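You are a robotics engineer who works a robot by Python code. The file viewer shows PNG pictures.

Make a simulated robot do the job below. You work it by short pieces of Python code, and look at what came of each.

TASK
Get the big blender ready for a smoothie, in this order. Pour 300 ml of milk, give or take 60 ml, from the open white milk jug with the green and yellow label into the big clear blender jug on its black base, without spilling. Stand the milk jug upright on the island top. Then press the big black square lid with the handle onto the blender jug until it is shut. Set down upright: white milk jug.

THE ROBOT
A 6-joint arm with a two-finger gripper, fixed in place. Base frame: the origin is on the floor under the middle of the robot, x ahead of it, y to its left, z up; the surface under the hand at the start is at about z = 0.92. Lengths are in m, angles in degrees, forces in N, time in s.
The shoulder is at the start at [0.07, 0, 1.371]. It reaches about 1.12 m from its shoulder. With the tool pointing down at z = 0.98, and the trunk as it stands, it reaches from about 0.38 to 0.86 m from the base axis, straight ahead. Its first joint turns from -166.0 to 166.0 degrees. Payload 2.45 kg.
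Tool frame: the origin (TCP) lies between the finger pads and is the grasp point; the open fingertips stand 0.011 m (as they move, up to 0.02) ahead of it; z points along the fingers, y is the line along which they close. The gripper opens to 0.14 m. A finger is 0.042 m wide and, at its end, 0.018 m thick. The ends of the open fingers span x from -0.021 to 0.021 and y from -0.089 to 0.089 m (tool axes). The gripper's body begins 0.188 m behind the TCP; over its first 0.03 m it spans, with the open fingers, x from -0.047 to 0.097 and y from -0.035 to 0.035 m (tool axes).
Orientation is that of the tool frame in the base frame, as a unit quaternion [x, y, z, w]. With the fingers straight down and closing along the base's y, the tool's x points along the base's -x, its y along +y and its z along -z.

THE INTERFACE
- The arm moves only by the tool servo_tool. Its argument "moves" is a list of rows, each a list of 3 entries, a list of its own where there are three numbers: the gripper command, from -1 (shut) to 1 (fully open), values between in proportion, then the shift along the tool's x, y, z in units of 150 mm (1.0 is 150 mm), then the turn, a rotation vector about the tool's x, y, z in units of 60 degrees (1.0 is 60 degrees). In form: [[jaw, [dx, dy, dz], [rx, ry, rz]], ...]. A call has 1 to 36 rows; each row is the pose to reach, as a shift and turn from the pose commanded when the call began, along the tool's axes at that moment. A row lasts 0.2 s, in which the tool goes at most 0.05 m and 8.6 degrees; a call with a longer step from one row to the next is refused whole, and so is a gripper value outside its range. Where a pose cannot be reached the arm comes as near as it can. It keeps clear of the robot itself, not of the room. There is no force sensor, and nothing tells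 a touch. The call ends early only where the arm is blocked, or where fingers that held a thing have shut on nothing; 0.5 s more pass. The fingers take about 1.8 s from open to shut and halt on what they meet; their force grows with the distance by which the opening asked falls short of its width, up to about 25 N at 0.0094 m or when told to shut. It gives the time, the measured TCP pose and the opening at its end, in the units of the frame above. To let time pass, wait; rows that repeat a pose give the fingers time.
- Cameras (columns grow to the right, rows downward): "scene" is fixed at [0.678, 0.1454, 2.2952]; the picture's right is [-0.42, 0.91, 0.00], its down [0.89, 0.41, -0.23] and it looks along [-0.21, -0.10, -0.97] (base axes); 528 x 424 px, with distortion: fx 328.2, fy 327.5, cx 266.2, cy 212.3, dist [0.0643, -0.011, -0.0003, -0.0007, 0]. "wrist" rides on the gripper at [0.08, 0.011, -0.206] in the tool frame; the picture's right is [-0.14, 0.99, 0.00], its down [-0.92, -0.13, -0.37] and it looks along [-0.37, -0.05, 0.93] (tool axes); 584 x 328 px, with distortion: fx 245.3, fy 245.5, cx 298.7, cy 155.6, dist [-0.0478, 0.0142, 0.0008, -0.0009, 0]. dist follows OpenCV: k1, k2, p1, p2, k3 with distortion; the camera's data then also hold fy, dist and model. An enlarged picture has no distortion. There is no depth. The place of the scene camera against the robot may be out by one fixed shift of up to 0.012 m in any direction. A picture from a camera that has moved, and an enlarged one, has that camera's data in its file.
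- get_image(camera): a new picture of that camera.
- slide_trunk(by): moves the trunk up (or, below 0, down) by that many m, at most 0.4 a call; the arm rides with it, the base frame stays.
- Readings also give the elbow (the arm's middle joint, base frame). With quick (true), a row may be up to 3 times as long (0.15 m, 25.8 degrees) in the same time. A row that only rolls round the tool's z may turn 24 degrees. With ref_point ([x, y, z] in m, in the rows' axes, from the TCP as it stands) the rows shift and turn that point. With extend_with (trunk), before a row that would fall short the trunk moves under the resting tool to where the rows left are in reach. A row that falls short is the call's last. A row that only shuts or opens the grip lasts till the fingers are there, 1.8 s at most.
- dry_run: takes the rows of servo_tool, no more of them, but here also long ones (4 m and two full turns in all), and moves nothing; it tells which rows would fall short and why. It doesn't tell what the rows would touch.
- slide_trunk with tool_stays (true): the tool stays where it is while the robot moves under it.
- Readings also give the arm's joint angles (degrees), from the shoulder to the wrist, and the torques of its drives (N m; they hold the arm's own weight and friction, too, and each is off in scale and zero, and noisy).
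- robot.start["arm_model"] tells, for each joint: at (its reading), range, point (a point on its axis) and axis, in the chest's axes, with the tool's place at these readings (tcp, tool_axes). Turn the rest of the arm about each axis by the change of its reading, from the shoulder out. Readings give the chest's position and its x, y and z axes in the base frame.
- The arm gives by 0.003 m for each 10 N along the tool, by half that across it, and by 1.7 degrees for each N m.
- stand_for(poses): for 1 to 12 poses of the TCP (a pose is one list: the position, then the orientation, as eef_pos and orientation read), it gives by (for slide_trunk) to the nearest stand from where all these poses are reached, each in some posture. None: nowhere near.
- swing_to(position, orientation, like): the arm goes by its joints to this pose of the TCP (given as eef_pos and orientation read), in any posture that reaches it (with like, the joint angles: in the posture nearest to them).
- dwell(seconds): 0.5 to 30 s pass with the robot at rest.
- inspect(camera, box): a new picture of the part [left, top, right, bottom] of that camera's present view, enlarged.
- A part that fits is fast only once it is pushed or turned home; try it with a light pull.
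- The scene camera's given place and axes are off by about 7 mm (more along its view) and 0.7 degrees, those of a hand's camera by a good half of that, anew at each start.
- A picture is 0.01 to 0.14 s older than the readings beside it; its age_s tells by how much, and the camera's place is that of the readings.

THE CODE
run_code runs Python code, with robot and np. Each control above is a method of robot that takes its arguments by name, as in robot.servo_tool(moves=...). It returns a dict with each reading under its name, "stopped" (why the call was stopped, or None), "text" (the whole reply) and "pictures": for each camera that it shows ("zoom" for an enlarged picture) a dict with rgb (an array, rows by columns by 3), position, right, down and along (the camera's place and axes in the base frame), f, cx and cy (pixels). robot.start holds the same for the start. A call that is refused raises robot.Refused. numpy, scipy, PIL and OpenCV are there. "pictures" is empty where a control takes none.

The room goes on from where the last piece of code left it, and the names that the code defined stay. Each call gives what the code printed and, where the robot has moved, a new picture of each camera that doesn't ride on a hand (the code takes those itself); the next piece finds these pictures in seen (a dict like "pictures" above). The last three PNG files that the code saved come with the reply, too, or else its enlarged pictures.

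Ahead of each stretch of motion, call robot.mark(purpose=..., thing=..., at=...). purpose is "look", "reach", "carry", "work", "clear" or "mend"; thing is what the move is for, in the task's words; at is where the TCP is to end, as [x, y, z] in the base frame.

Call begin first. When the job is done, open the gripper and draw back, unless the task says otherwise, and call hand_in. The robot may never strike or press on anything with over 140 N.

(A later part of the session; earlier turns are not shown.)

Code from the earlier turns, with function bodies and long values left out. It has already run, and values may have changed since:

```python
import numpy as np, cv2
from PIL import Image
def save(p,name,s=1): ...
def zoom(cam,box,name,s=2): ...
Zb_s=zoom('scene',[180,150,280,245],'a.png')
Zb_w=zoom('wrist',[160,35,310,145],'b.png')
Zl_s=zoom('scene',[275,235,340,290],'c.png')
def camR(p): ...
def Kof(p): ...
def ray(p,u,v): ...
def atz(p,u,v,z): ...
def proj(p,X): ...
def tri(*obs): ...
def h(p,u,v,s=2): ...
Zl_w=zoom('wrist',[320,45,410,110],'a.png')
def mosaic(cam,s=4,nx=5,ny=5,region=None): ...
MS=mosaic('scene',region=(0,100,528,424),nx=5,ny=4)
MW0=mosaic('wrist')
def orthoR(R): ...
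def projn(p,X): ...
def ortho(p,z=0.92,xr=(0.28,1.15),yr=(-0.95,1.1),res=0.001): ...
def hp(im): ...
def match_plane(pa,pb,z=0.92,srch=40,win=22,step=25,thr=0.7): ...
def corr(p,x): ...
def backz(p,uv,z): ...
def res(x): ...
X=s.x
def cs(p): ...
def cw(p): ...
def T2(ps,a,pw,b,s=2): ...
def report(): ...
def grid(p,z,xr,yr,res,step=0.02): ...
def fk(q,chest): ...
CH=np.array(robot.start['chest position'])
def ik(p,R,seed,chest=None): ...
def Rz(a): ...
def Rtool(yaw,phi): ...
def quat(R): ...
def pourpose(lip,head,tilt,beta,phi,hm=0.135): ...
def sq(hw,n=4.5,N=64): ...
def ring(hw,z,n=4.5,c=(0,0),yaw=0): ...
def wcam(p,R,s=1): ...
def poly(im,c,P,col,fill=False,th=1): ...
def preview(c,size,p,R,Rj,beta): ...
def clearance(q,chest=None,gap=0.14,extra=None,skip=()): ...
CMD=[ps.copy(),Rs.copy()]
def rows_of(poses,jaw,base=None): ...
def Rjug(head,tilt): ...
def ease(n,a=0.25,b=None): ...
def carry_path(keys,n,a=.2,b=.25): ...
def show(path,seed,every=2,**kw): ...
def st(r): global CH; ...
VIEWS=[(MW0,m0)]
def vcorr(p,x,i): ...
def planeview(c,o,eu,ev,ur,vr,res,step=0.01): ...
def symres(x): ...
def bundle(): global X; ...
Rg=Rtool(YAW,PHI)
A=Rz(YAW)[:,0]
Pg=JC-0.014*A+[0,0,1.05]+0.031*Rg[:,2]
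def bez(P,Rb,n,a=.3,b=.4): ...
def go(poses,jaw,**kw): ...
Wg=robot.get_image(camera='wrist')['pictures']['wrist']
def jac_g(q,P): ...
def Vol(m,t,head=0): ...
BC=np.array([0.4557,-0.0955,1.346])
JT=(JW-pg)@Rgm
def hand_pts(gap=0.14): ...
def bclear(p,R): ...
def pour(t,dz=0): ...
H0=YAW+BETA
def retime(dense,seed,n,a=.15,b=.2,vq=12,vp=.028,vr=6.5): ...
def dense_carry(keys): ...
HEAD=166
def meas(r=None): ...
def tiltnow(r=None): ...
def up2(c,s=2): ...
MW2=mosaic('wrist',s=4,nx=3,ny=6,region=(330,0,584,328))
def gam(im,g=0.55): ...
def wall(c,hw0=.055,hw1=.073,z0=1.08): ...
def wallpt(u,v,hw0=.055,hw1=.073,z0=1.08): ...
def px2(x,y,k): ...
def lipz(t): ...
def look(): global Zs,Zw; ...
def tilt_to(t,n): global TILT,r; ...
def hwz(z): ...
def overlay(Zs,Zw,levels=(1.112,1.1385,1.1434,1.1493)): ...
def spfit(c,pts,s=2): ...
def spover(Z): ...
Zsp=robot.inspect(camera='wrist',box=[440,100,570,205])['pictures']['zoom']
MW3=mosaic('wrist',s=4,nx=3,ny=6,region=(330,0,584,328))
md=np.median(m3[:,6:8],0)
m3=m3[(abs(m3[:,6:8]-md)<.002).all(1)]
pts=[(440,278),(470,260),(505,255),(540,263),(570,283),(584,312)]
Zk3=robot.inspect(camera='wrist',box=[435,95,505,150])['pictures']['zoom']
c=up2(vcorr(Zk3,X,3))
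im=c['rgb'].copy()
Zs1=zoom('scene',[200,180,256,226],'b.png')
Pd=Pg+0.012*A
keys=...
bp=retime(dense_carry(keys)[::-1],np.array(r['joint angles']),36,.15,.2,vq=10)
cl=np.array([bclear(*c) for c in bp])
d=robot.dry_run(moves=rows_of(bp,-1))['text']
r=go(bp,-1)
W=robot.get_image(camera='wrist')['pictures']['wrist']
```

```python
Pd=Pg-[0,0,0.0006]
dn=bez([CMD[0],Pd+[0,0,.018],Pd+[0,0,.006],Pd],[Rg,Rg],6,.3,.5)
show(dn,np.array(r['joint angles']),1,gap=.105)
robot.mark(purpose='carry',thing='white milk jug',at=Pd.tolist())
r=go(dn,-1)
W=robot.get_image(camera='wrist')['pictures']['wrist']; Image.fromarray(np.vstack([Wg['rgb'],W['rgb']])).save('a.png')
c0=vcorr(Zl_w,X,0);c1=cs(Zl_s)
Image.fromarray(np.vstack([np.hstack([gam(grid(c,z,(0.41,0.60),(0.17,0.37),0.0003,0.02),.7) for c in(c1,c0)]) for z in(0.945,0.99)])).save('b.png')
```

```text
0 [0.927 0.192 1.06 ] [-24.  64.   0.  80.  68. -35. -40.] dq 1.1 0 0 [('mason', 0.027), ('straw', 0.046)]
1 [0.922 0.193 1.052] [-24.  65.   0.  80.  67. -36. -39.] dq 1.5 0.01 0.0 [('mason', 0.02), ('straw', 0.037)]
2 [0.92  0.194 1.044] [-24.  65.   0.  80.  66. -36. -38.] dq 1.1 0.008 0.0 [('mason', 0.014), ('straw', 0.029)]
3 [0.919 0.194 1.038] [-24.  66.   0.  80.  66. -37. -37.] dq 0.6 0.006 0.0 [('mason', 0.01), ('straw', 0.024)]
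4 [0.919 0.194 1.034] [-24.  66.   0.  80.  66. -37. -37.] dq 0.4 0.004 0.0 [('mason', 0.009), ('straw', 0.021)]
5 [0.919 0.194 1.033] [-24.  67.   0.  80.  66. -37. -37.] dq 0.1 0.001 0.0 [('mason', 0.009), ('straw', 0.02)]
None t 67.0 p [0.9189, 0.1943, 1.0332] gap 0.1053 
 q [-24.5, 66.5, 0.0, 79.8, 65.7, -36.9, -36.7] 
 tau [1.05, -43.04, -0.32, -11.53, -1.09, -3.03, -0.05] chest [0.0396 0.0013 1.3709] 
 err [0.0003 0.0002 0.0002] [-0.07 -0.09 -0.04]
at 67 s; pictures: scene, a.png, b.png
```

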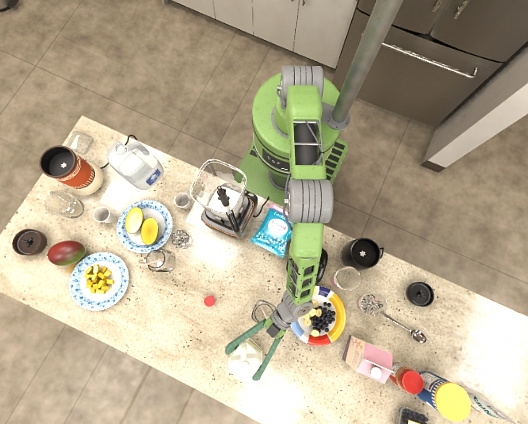

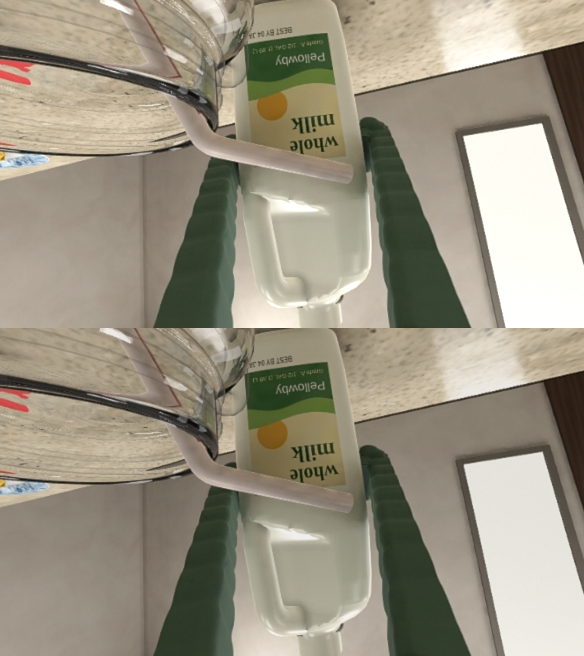

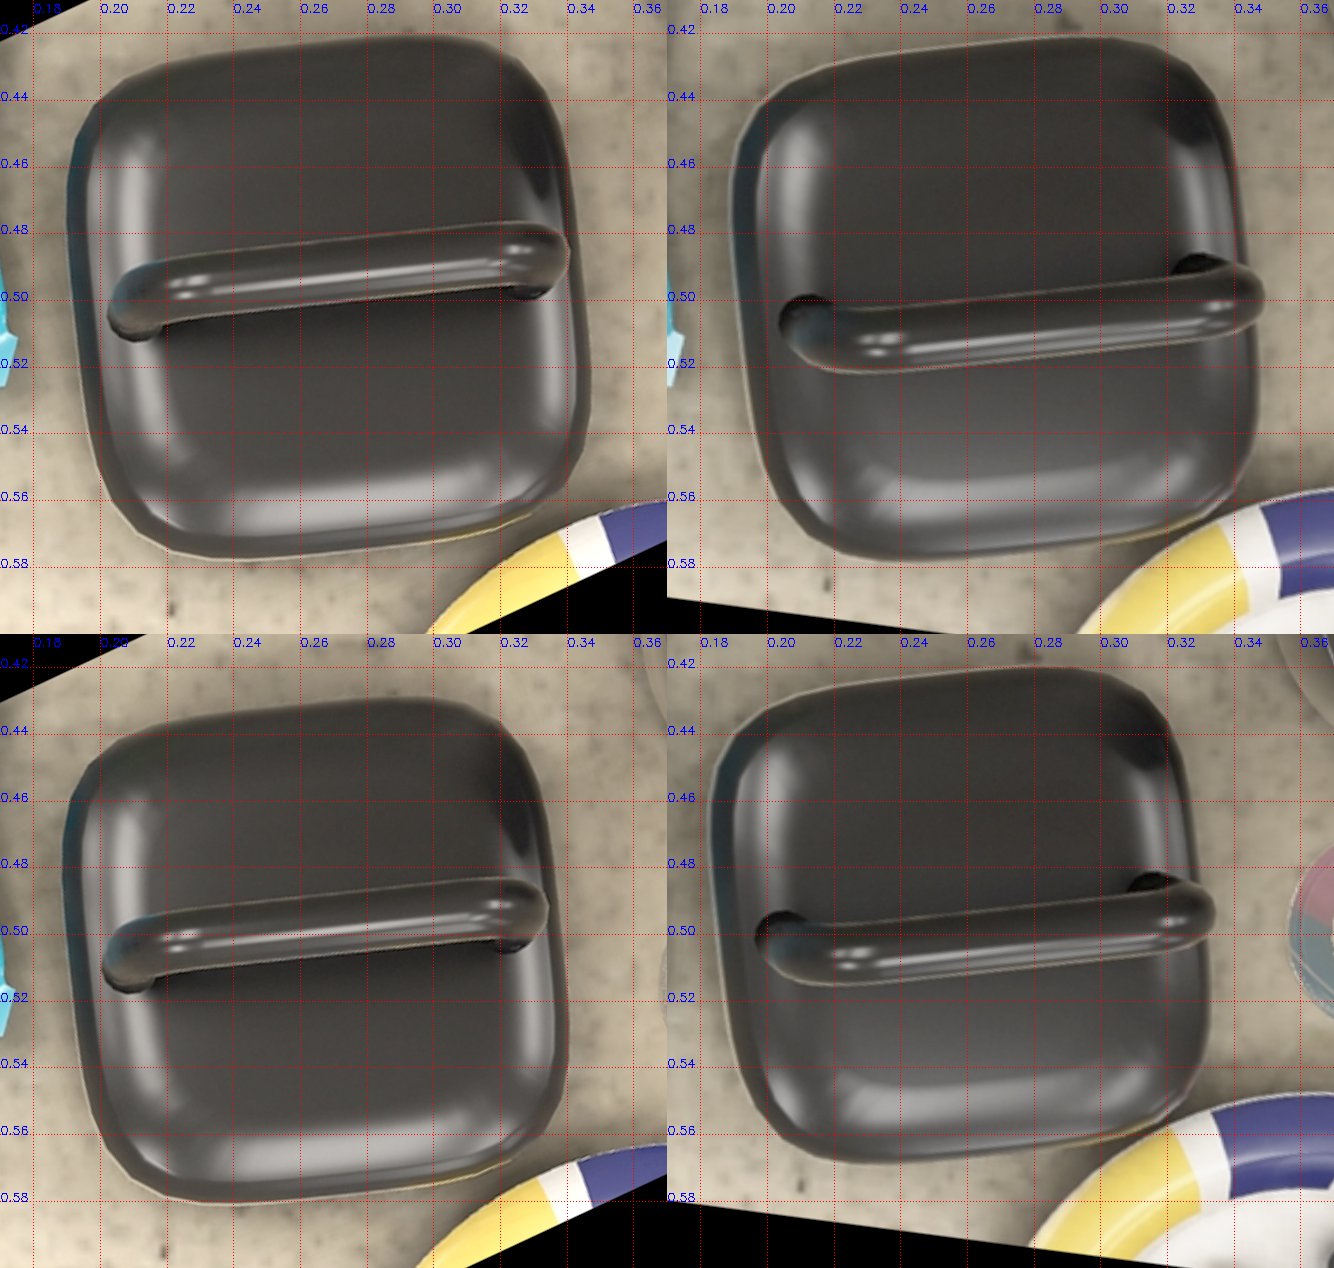

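```python
Pd2=Pd-[0,0,0.0015]
Pr=np.array([0.775,0.233,1.175]); Rr=Rtool(-17,38)
rt=bez([Pd2,Pd2-0.04*Rg[:,2]+[0,0,.012],Pr],[Rg,Rr],9,.35,.3)
qr=show(rt,np.array(r['joint angles']),2)
robot.mark(purpose='clear',thing='white milk jug',at=Pr.tolist())
r=go([(Pd2,Rg),(Pd2,Rg)]+rt,[-1,1]+[1]*len(rt))
W=robot.get_image(camera='wrist')['pictures']['wrist']; save(W,'a.png',2)
LC=np.array([0.4995,0.2685,1.0])
for yaw,j6 in((-84.5,116),(95.5,-63)):
    ql,e=ik(LC+[0,0,.14],Rtool(yaw,90),[-32,25,0,100,0,55,j6]); print(ql,e)
    for t in np.linspace(0,1,7):
        q=qr+(ql-qr)*t; p,R,_=fk(q,CH); print(p,R[:,0],clearance(q))
```

```text
0 [0.916 0.195 1.034] [-24.  66.   0.  80.  66. -37. -37.] dq 0.3 0 0 [('mason', 0.012), ('straw', 0.022)]
2 [0.895 0.201 1.055] [-26.  62.   0.  85.  69. -36. -38.] dq 2.8 0.019 0.8 [('straw', 0.034), ('mason', 0.04)]
4 [0.858 0.211 1.093] [-28.  55.   0.  92.  73. -36. -40.] dq 3.8 0.029 0.9 [('straw', 0.051), ('mason', 0.052)]
6 [0.807 0.224 1.143] [-31.  46.   0. 100.  80. -37. -44.] dq 4.7 0.039 0.9 [('mason', 0.069), ('straw', 0.069)]
8 [0.775 0.233 1.175] [-33.  40.   0. 104.  85. -38. -47.] dq 1.5 0.013 0.3 [('straw', 0.09), ('mason', 0.099)]
None t 70.4 p [0.7761, 0.2307, 1.176] gap 0.1403 
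 q [-33.3, 40.3, 0.0, 104.2, 84.8, -37.6, -47.0] 
 tau [1.04, -28.8, -0.2, -8.62, -0.32, -0.93, 0.02] chest [0.04   0.0004 1.3708] 
 err [ 0.0011 -0.0023  0.001 ] [ 0.06 -0.21  0.02]
[-31.9809  26.9447   0.     112.0593  -0.0049  40.9909 116.4851] 7.198740970004474e-09
[0.7754 0.2321 1.1749] [-0.5888  0.18   -0.788 ] [('straw', 0.089), ('mason', 0.099), ('straw2', 0.104)]
[0.7719 0.3089 1.1788] [-0.5938  0.4454 -0.6701] [('straw2', 0.062), ('straw', 0.064), ('mason', 0.074)]
[0.7357 0.3682 1.1743] [-0.6652  0.6217 -0.4135] [('carton', 0.059), ('straw', 0.084), ('straw2', 0.089)]
[0.6772 0.3974 1.1621] [-0.6856  0.7184 -0.1174] [('carton', 0.036), ('cup', 0.07), ('bullet', 0.136)]
[0.6097 0.3893 1.1469] [-0.5842  0.8048  0.1052] [('cup', 0.017), ('carton', 0.061), ('bullet', 0.065)]
[0.5468 0.344  1.1365] [-0.371   0.9156  0.1549] [('bullet', 0.036), ('cup', 0.041), ('carton', 0.134)]
[0.4995 0.2685 1.14  ] [-0.0958  0.9954 -0.    ] [('bullet', 0.078), ('cup', 0.091), ('mason', 0.151)]
[-31.9632  26.9424   0.     112.0634  -0.0049  40.9891 -63.5326] 7.2012888802823e-09
[0.7754 0.2321 1.1749] [-0.5888  0.18   -0.788 ] [('straw', 0.089), ('mason', 0.099), ('straw2', 0.104)]
[0.7719 0.3089 1.1788] [-0.6505 -0.0618 -0.757 ] [('straw', 0.084), ('straw2', 0.088), ('carton', 0.099)]
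[0.7358 0.3682 1.1743] [-0.6345 -0.3373 -0.6954] [('carton', 0.041), ('straw', 0.09), ('straw2', 0.099)]
[0.6772 0.3974 1.1622] [-0.534  -0.6061 -0.5895] [('carton', 0.062), ('cup', 0.077), ('straw', 0.116)]
[0.6097 0.3893 1.147 ] [-0.3601 -0.8261 -0.4334] [('cup', 0.033), ('bullet', 0.04), ('carton', 0.126)]
[0.5468 0.344  1.1365] [-0.1388 -0.9628 -0.2319] [('bullet', 0.003), ('cup', 0.039), ('mason', 0.148)]
[0.4995 0.2685 1.14  ] [ 0.0958 -0.9954 -0.    ] [('bullet', 0.078), ('cup', 0.091), ('bl_handle', 0.14)]
at 70 s; pictures: scene, a.png
```

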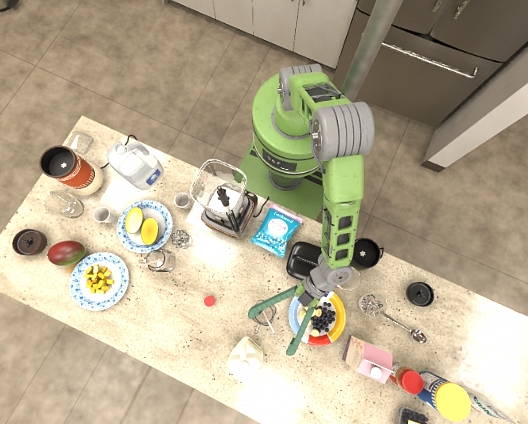

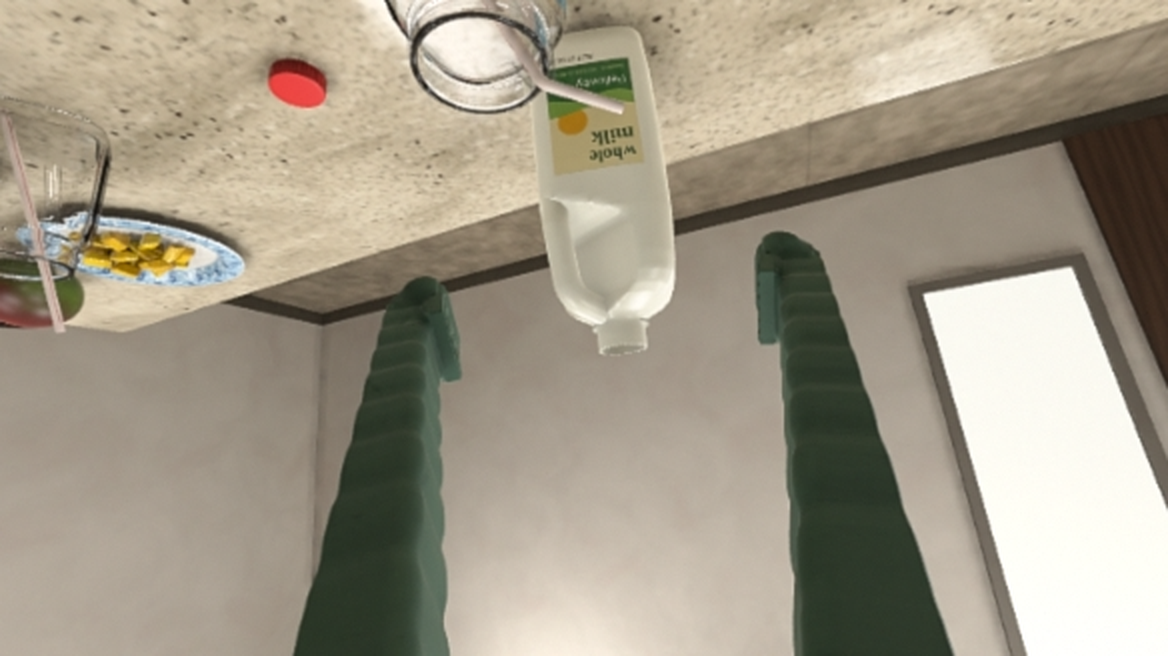

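```python
c0=vcorr(MW0,X,0);c1=cs(MS)
for n_,a,b in [('bullet',(1077,762),(1274,153)),('cup',(1030,834),(1243,280)),('cap',(1101,1091),(1422,505)),('ridge',(1070,1057),(1385,489)),('shoulder',(1076,1010),(1354,428)),('shoulder2',(1050,1085),(1357,514))]:
    print(n_,tri(h(c1,*a,.7),h(c0,*b,.7)))
qr=np.array(r['joint angles'])
for zt in(1.2,1.25):
  for yaw,j6 in((-84.5,116),(95.5,-63)):
    ql,e=ik(np.r_[LC[0]+.01,LC[1]-.02,zt],Rtool(yaw,90),[-32,25,0,100,0,55,j6]); print(zt,ql)
    for t in np.linspace(0,1,7)[1:]:
        q=qr+(ql-qr)*t; p,R,_=fk(q,CH); print(p,clearance(q))
```

```text
bullet (array([0.3933, 0.4341, 1.0822]), [0.0008, 0.0008])
cup (array([0.5062, 0.4114, 1.0851]), [0.0001, 0.0001])
cap (array([0.7475, 0.576 , 1.1549]), [0.0003, 0.0003])
ridge (array([0.727 , 0.5344, 1.1524]), [0.0034, 0.0034])
shoulder (array([0.6794, 0.5406, 1.0873]), [0.0002, 0.0002])
shoulder2 (array([0.7685, 0.5333, 1.1199]), [0.0012, 0.0012])
1.2 [-29.4529  21.4992   0.     109.779   -0.0047  48.7167 113.957 ]
[0.7764 0.3118 1.1918] [('straw', 0.07), ('straw2', 0.072), ('mason', 0.087)]
[0.7418 0.3722 1.1992] [('carton', 0.073), ('straw', 0.097), ('straw2', 0.105)]
[0.6839 0.3992 1.1976] [('carton', 0.061), ('cup', 0.093), ('bullet', 0.152)]
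[0.6173 0.3859 1.1911] [('cup', 0.061), ('carton', 0.073), ('bullet', 0.082)]
[0.556  0.3329 1.1883] [('bullet', 0.065), ('cup', 0.09), ('carton', 0.14)]
[0.5095 0.2485 1.2   ] [('bullet', 0.119), ('cup', 0.146), ('bl_handle', 0.174)]
1.2 [-29.435   21.4975   0.     109.7817  -0.0047  48.7157 -66.0608]
[0.7764 0.3118 1.1918] [('straw', 0.095), ('carton', 0.097), ('straw2', 0.1)]
[0.7419 0.3722 1.1992] [('carton', 0.042), ('straw', 0.111), ('straw2', 0.122)]
[0.6839 0.3992 1.1976] [('carton', 0.058), ('cup', 0.108), ('straw', 0.139)]
[0.6174 0.3859 1.1912] [('bullet', 0.069), ('cup', 0.078), ('carton', 0.127)]
[0.556  0.3329 1.1883] [('bullet', 0.054), ('cup', 0.09), ('bl_handle', 0.153)]
[0.5095 0.2485 1.2   ] [('bullet', 0.119), ('bl_handle', 0.126), ('cup', 0.146)]
1.25 [-29.4529  17.8468   0.     106.6636  -0.0045  55.4845 113.957 ]
[0.7786 0.3198 1.2012] [('straw', 0.076), ('straw2', 0.08), ('mason', 0.096)]
[0.7433 0.3853 1.219 ] [('carton', 0.081), ('straw', 0.116), ('straw2', 0.125)]
[0.6833 0.4137 1.2266] [('carton', 0.083), ('cup', 0.108), ('bullet', 0.155)]
[0.6156 0.3977 1.2275] [('bullet', 0.093), ('carton', 0.094), ('cup', 0.097)]
[0.5549 0.3394 1.2311] [('bullet', 0.095), ('cup', 0.129), ('carton', 0.145)]
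[0.5095 0.2485 1.25  ] [('bullet', 0.152), ('cup', 0.185), ('bl_handle', 0.193)]
1.25 [-29.435   17.8449   0.     106.6664  -0.0045  55.4836 -66.0608]
[0.7786 0.3198 1.2012] [('carton', 0.089), ('straw', 0.102), ('straw2', 0.108)]
[0.7433 0.3853 1.219 ] [('carton', 0.043), ('straw', 0.132), ('straw2', 0.144)]
[0.6833 0.4137 1.2266] [('carton', 0.065), ('cup', 0.135), ('bullet', 0.154)]
[0.6156 0.3977 1.2275] [('bullet', 0.092), ('cup', 0.115), ('carton', 0.124)]
[0.5549 0.3394 1.2311] [('bullet', 0.094), ('cup', 0.129), ('bl_handle', 0.167)]
[0.5095 0.2485 1.25  ] [('bl_handle', 0.151), ('bullet', 0.152), ('blender', 0.175)]
at 70 s; pictures: none, as the robot has not moved
```

```python
LYAW=-84.5; Rl=Rtool(LYAW,90); Pa=np.array([LC[0]+.005,LC[1]-.01,1.2])
ql,e=ik(Pa,Rl,[-32,25,0,100,0,55,116])
robot.mark(purpose='reach',thing='big black square lid',at=LC.tolist())
r=robot.swing_to(position=Pa.tolist(),orientation=quat(Rl),like=ql.tolist()); CMD[:]=[Pa.copy(),Rl.copy()]; st(r)
MW4=mosaic('wrist',nx=5,ny=6); save(MW4,'a.png',0.7)
m4=match_plane(cs(MS),cw(MW4),srch=15,thr=0.8); md=np.median(m4[:,6:8],0); m4=m4[(abs(m4[:,6:8]-md)<.004).all(1)]; print(len(m4),md)
VIEWS.append((MW4,m4)); bundle()
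```

```text
None t 74.7 p [0.504, 0.2584, 1.1999] gap 0.1403 
 q [-30.7, 21.5, 0.0, 109.8, 0.1, 48.7, 115.0] 
 tau [0.79, -23.68, -0.08, -9.0, 0.01, 0.13, 0.04] chest [0.0404 0.0006 1.3708] 
 err [-0.0005 -0.0001 -0.0001] [-0.01  0.16  0.09]
165 [0.0008 0.0013]
scene [0.0081 0.0007 0.0157] [-0.019   0.5181 -0.5   ] wrist [-0.0035  0.0013 -0.0024] [-0.4438  0.242  -0.3854] z 0.9193774454844345
sd [0.0009 0.001  0.0012] [0.0004 0.0006 0.0006] 0.0008619662624562549
[[ 0.0001  0.0001  0.     -0.0015  0.0017  0.0018]
 [-0.     -0.0005 -0.0002 -0.0002  0.0007  0.0002]
 [ 0.0001  0.0004  0.0006 -0.0012 -0.001   0.0014]
 [-0.0006 -0.0005 -0.0005  0.0025 -0.0024 -0.0037]
 [-0.0003  0.0005  0.     -0.     -0.0001  0.0003]]
[0.1138 0.43   1.7944]
at 75 s; pictures: scene, a.png
```

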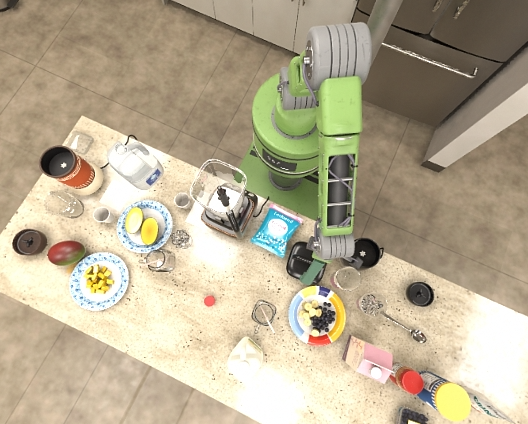

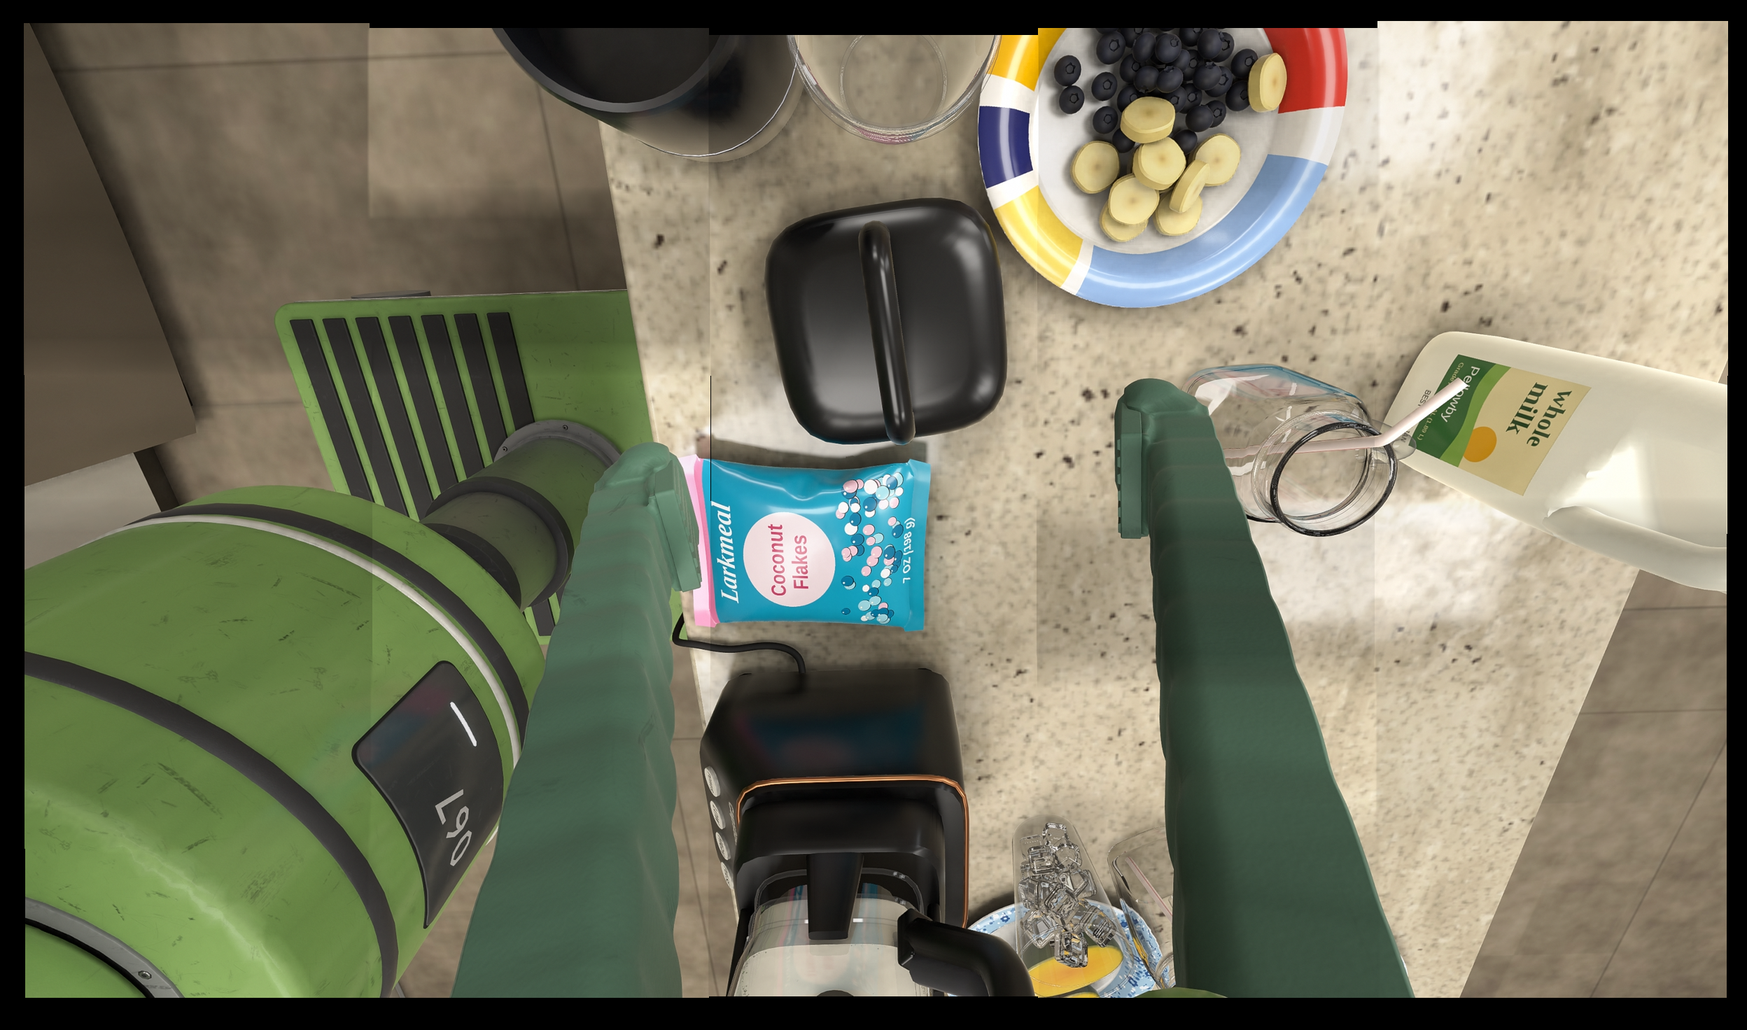

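```python
Zl4=robot.inspect(camera='wrist',box=[245,50,350,150])['pictures']['zoom']
Zlev=robot.inspect(camera='wrist',box=[235,275,335,328])['pictures']['zoom']
ev=np.array([0,0.1,1]);o=np.array([BC[0],BC[1]+.0537,1.1455])-ev*1.1455
Image.fromarray(planeview(vcorr(Zlev,X,4),o,[-1,0,0],ev,(-.08,.08),(1.08,1.19),0.00016,0.005)).save('a.png')
cams=[cs(Zl_s),vcorr(Zl_w,X,0),vcorr(Zl4,X,4)]
Image.fromarray(np.vstack([np.hstack([gam(grid(c,z,(0.41,0.59),(0.18,0.36),0.0003,0.02),.6) for c in cams]) for z in(0.945,1.007)])).save('b.png')
Image.fromarray(np.hstack([gam(grid(c,0.968,(0.47,0.53),(0.19,0.35),0.00025,0.01),.5) for c in cams])).save('c.png')
```

```text
at 75 s; pictures: a.png, b.png, c.png
```

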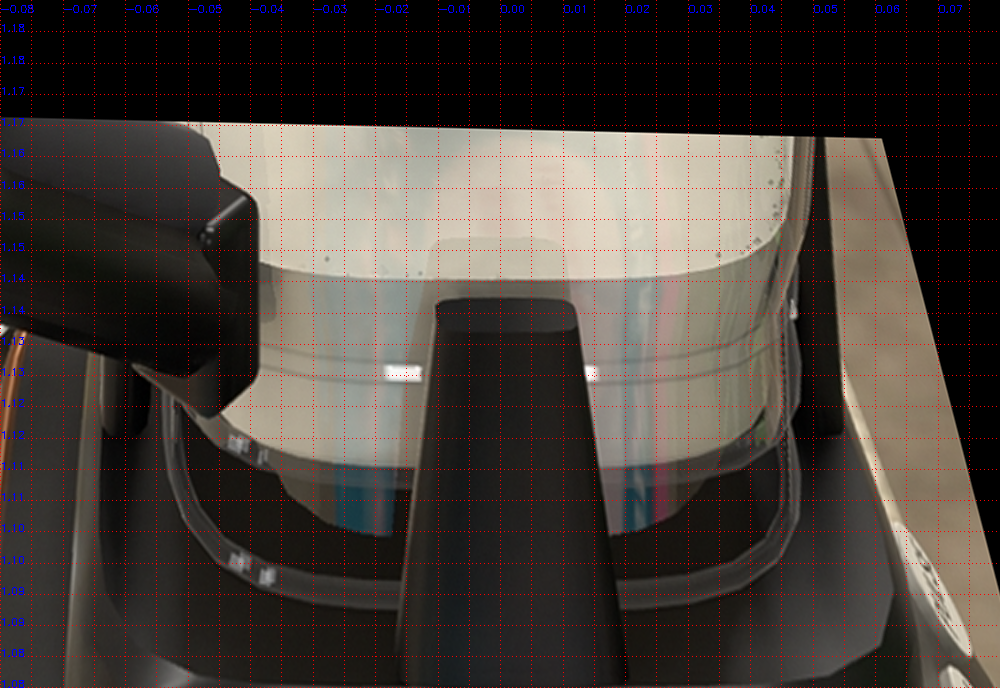

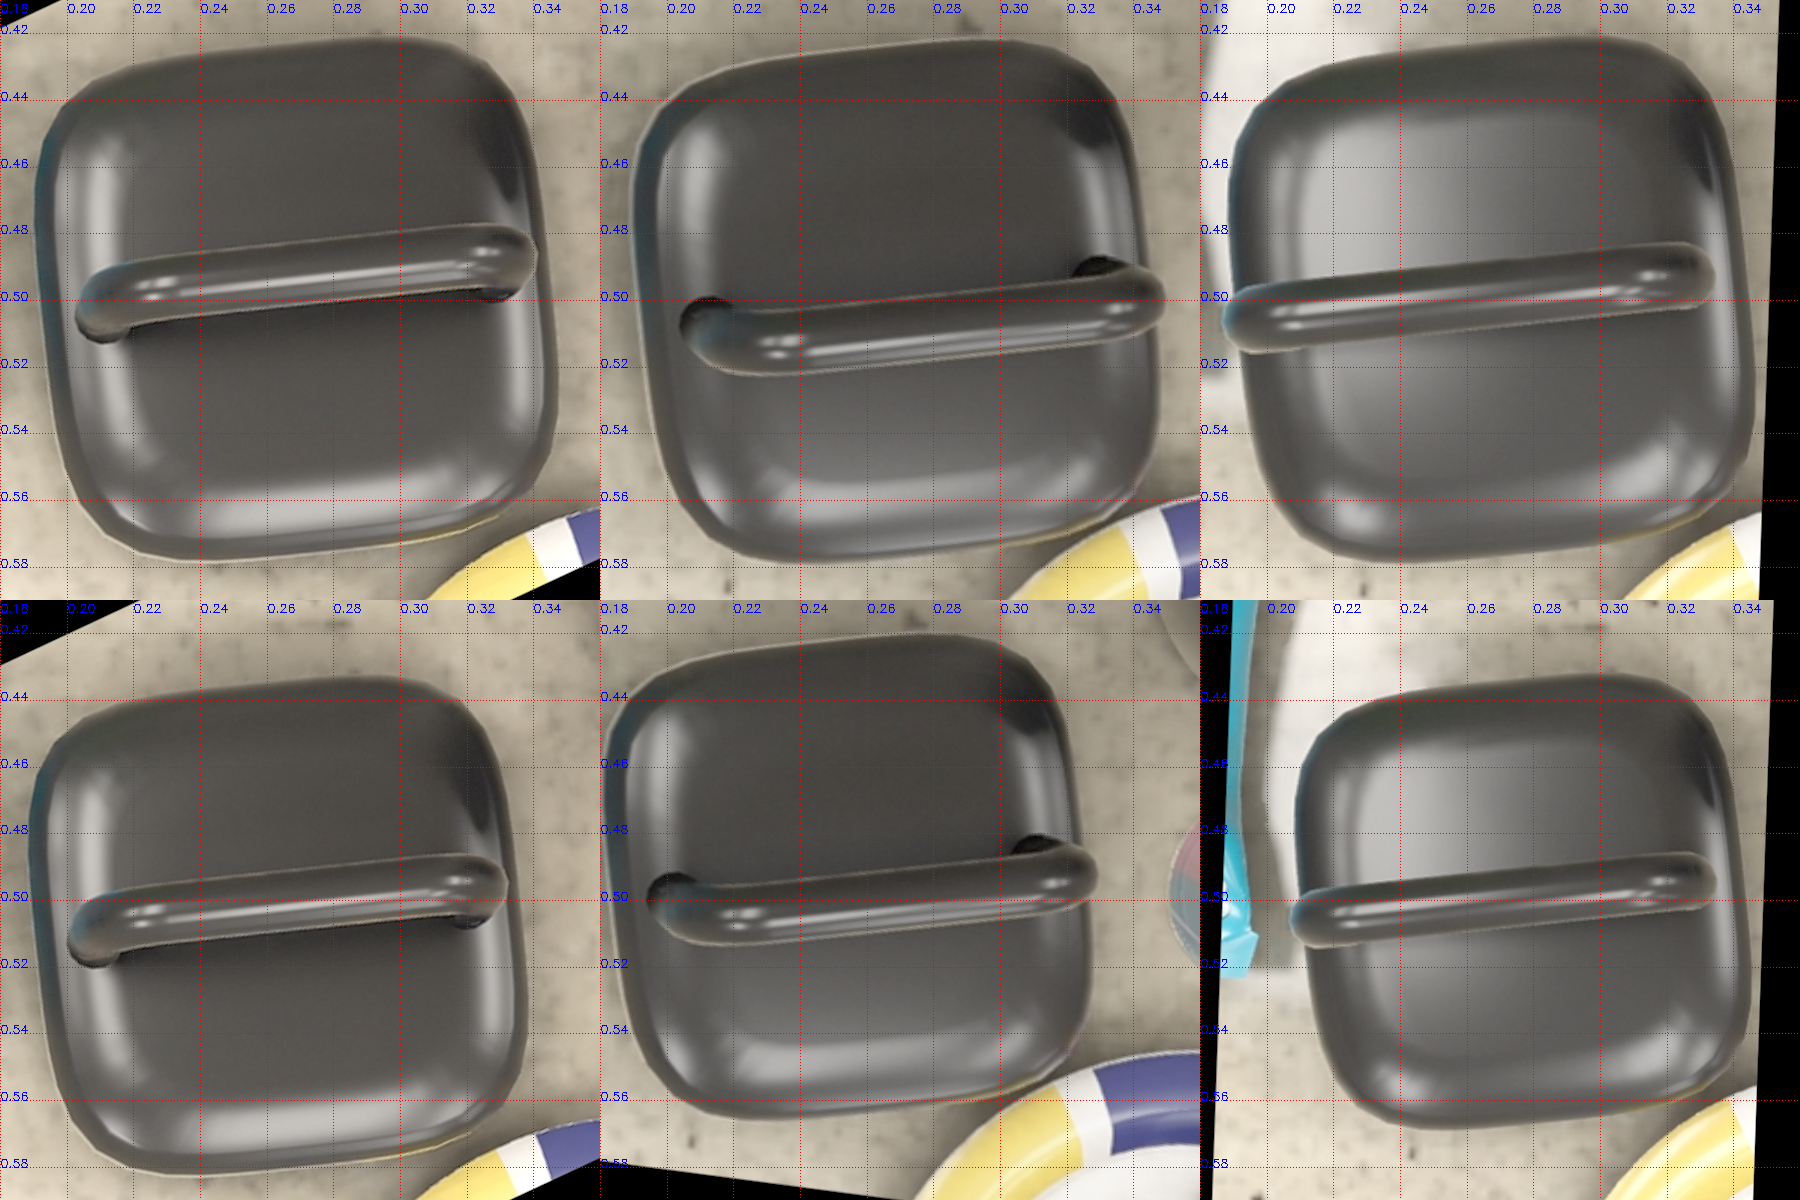

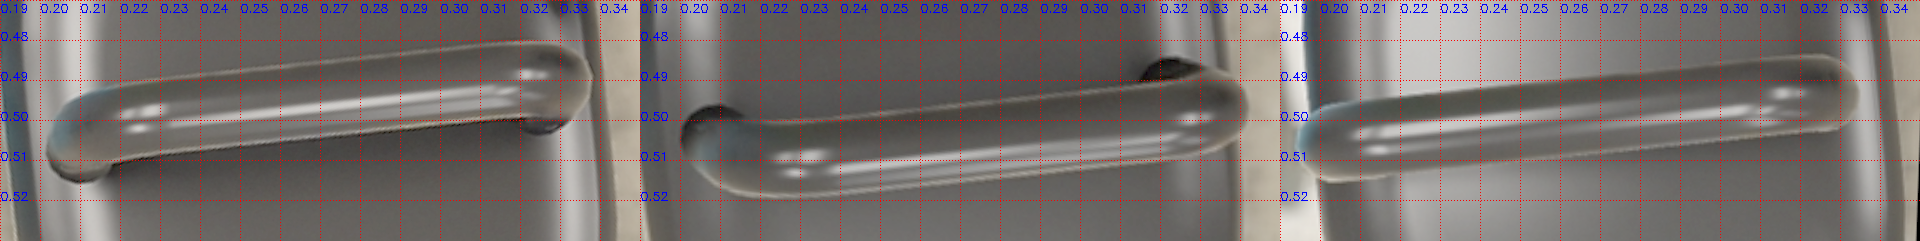

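```python
LYAW=-84.4; Rl=Rtool(LYAW,90); Pl=np.array([0.4997,0.2685,0.993])
dn=bez([CMD[0],Pl+[0,0,.10],Pl+[0,0,.04],Pl],[CMD[1],Rl],10,.3,.35)
show(dn,np.array(r['joint angles']),3,gap=.1)
robot.mark(purpose='reach',thing='big black square lid',at=Pl.tolist())
r=go(dn,np.interp(np.arange(10),[0,6],[0.8,-0.3]))
Wl0=robot.get_image(camera='wrist')['pictures']['wrist']; Image.fromarray(gam(up2(Wl0)['rgb'],.7)).save('a.png')
Zl5=robot.inspect(camera='wrist',box=[180,30,430,240])['pictures']['zoom']
Image.fromarray(np.hstack([gam(grid(cw(Zl5),z,(0.41,0.59),(0.18,0.36),0.0003,0.02),.6) for z in(0.948,1.0095)])).save('b.png')
```

```text
0 [0.504 0.259 1.189] [-31.  22.   0. 110.  -0.  47. 115.] dq 1.4 0 0 [('bullet', 0.103), ('cup', 0.125)]
3 [0.501 0.266 1.096] [-32.  31.   0. 113.  -0.  36. 116.] dq 3.9 0.031 0.0 [('cup', 0.075), ('bullet', 0.081)]
6 [0.5   0.268 1.024] [-32.  39.   0. 113.  -0.  27. 116.] dq 2.4 0.021 0.0 [('cup', 0.07), ('bullet', 0.079)]
9 [0.5   0.268 0.993] [-32.  43.   0. 113.  -0.  24. 116.] dq 0.4 0.004 0.0 [('bullet', 0.062), ('cup', 0.07)]
None t 77.3 p [0.4988, 0.2671, 0.9931] gap 0.0489 
 q [-32.1, 43.1, 0.0, 113.0, -0.5, 23.9, 117.0] 
 tau [1.31, -28.8, -0.33, -5.52, 0.1, -0.03, -0.01] chest [0.0402 0.0004 1.3708] 
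 err [-0.0009 -0.0014  0.0001] [-0.16 -0.01 -0.09]
at 77 s; pictures: scene, a.png, b.png
```

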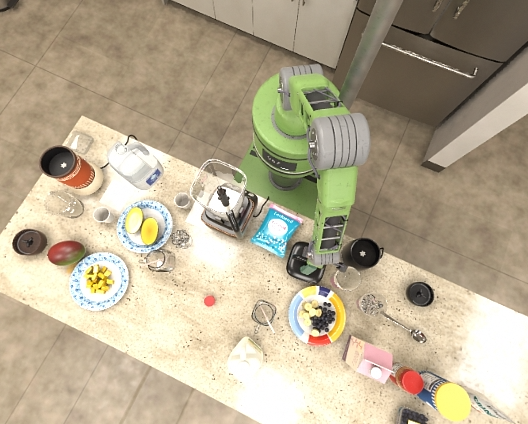

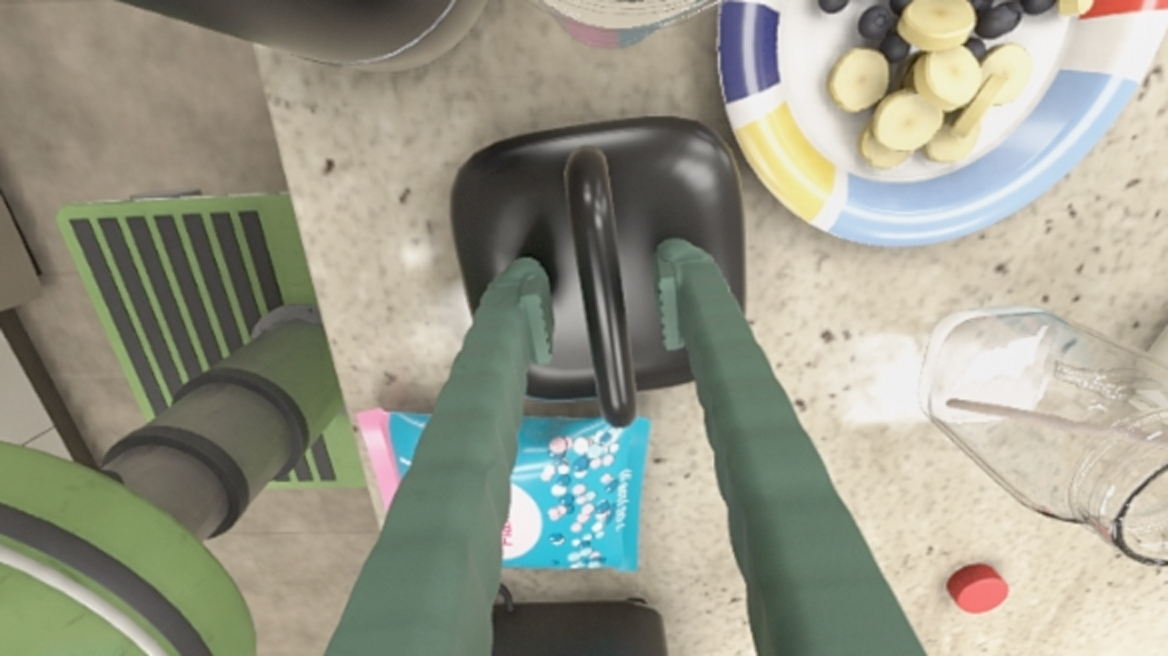

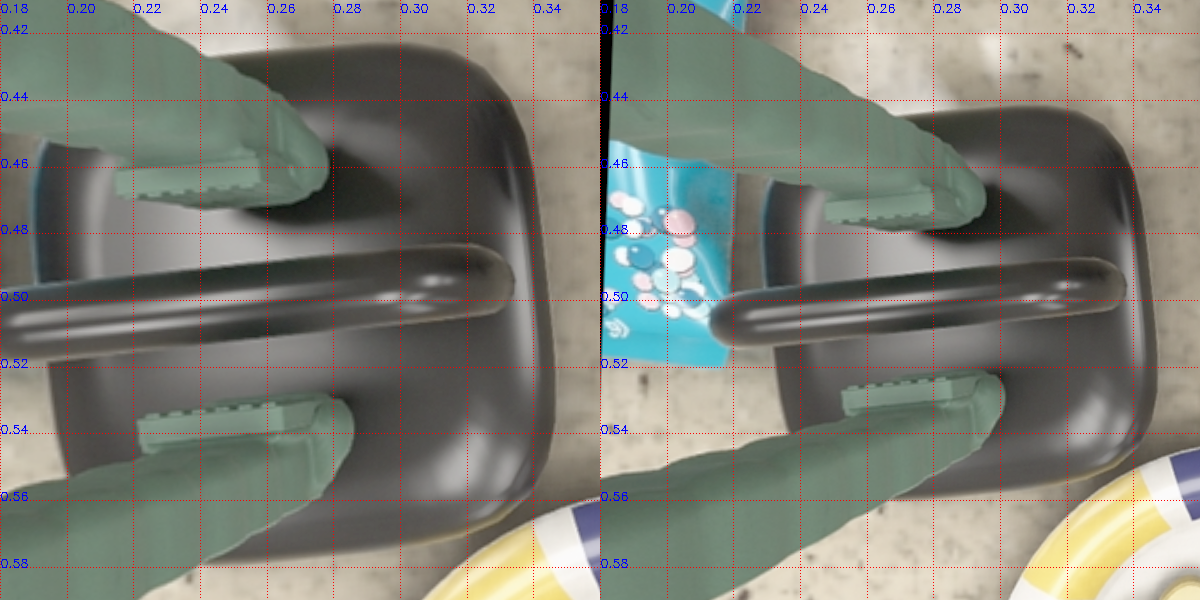

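```python
r=go([tuple(CMD)],-1)
Zl6=robot.inspect(camera='wrist',box=[180,30,430,240])['pictures']['zoom']; PL6=meas()
Image.fromarray(gam(up2(Zl6)['rgb'],.7)).save('a.png')
ZB1=robot.inspect(camera='scene',box=[184,152,256,220])['pictures']['zoom']
print('spindle',tri(h(cs(Zb_s),430,335),h(vcorr(Zb_w,X,0),502,388)))
cams=[cs(ZB1),vcorr(Zb_w,X,0),vcorr(MW2,X,2)]
Image.fromarray(np.hstack([grid(c,1.344,(0.37,0.545),(-0.18,-0.005),0.0003,0.02) for c in cams])).save('b.png')
Image.fromarray(grid(cams[0],1.344,(0.37,0.545),(-0.18,-0.005),0.00018,0.01)).save('c.png')
```

```text
None t 78.9 p [0.4987, 0.2671, 0.9932] gap 0.0133 
 q [-32.1, 43.1, 0.0, 113.0, -0.5, 23.9, 117.0] 
 tau [1.21, -27.64, -0.21, -5.1, 0.2, 0.09, -0.11] chest [0.0401 0.0004 1.3708] 
 err [-0.001  -0.0014  0.0002] [-0.16 -0.01 -0.09]
spindle (array([ 0.455 , -0.0953,  1.3256]), [0.0002, 0.0002])
at 79 s; pictures: scene, a.png, b.png, c.png
```

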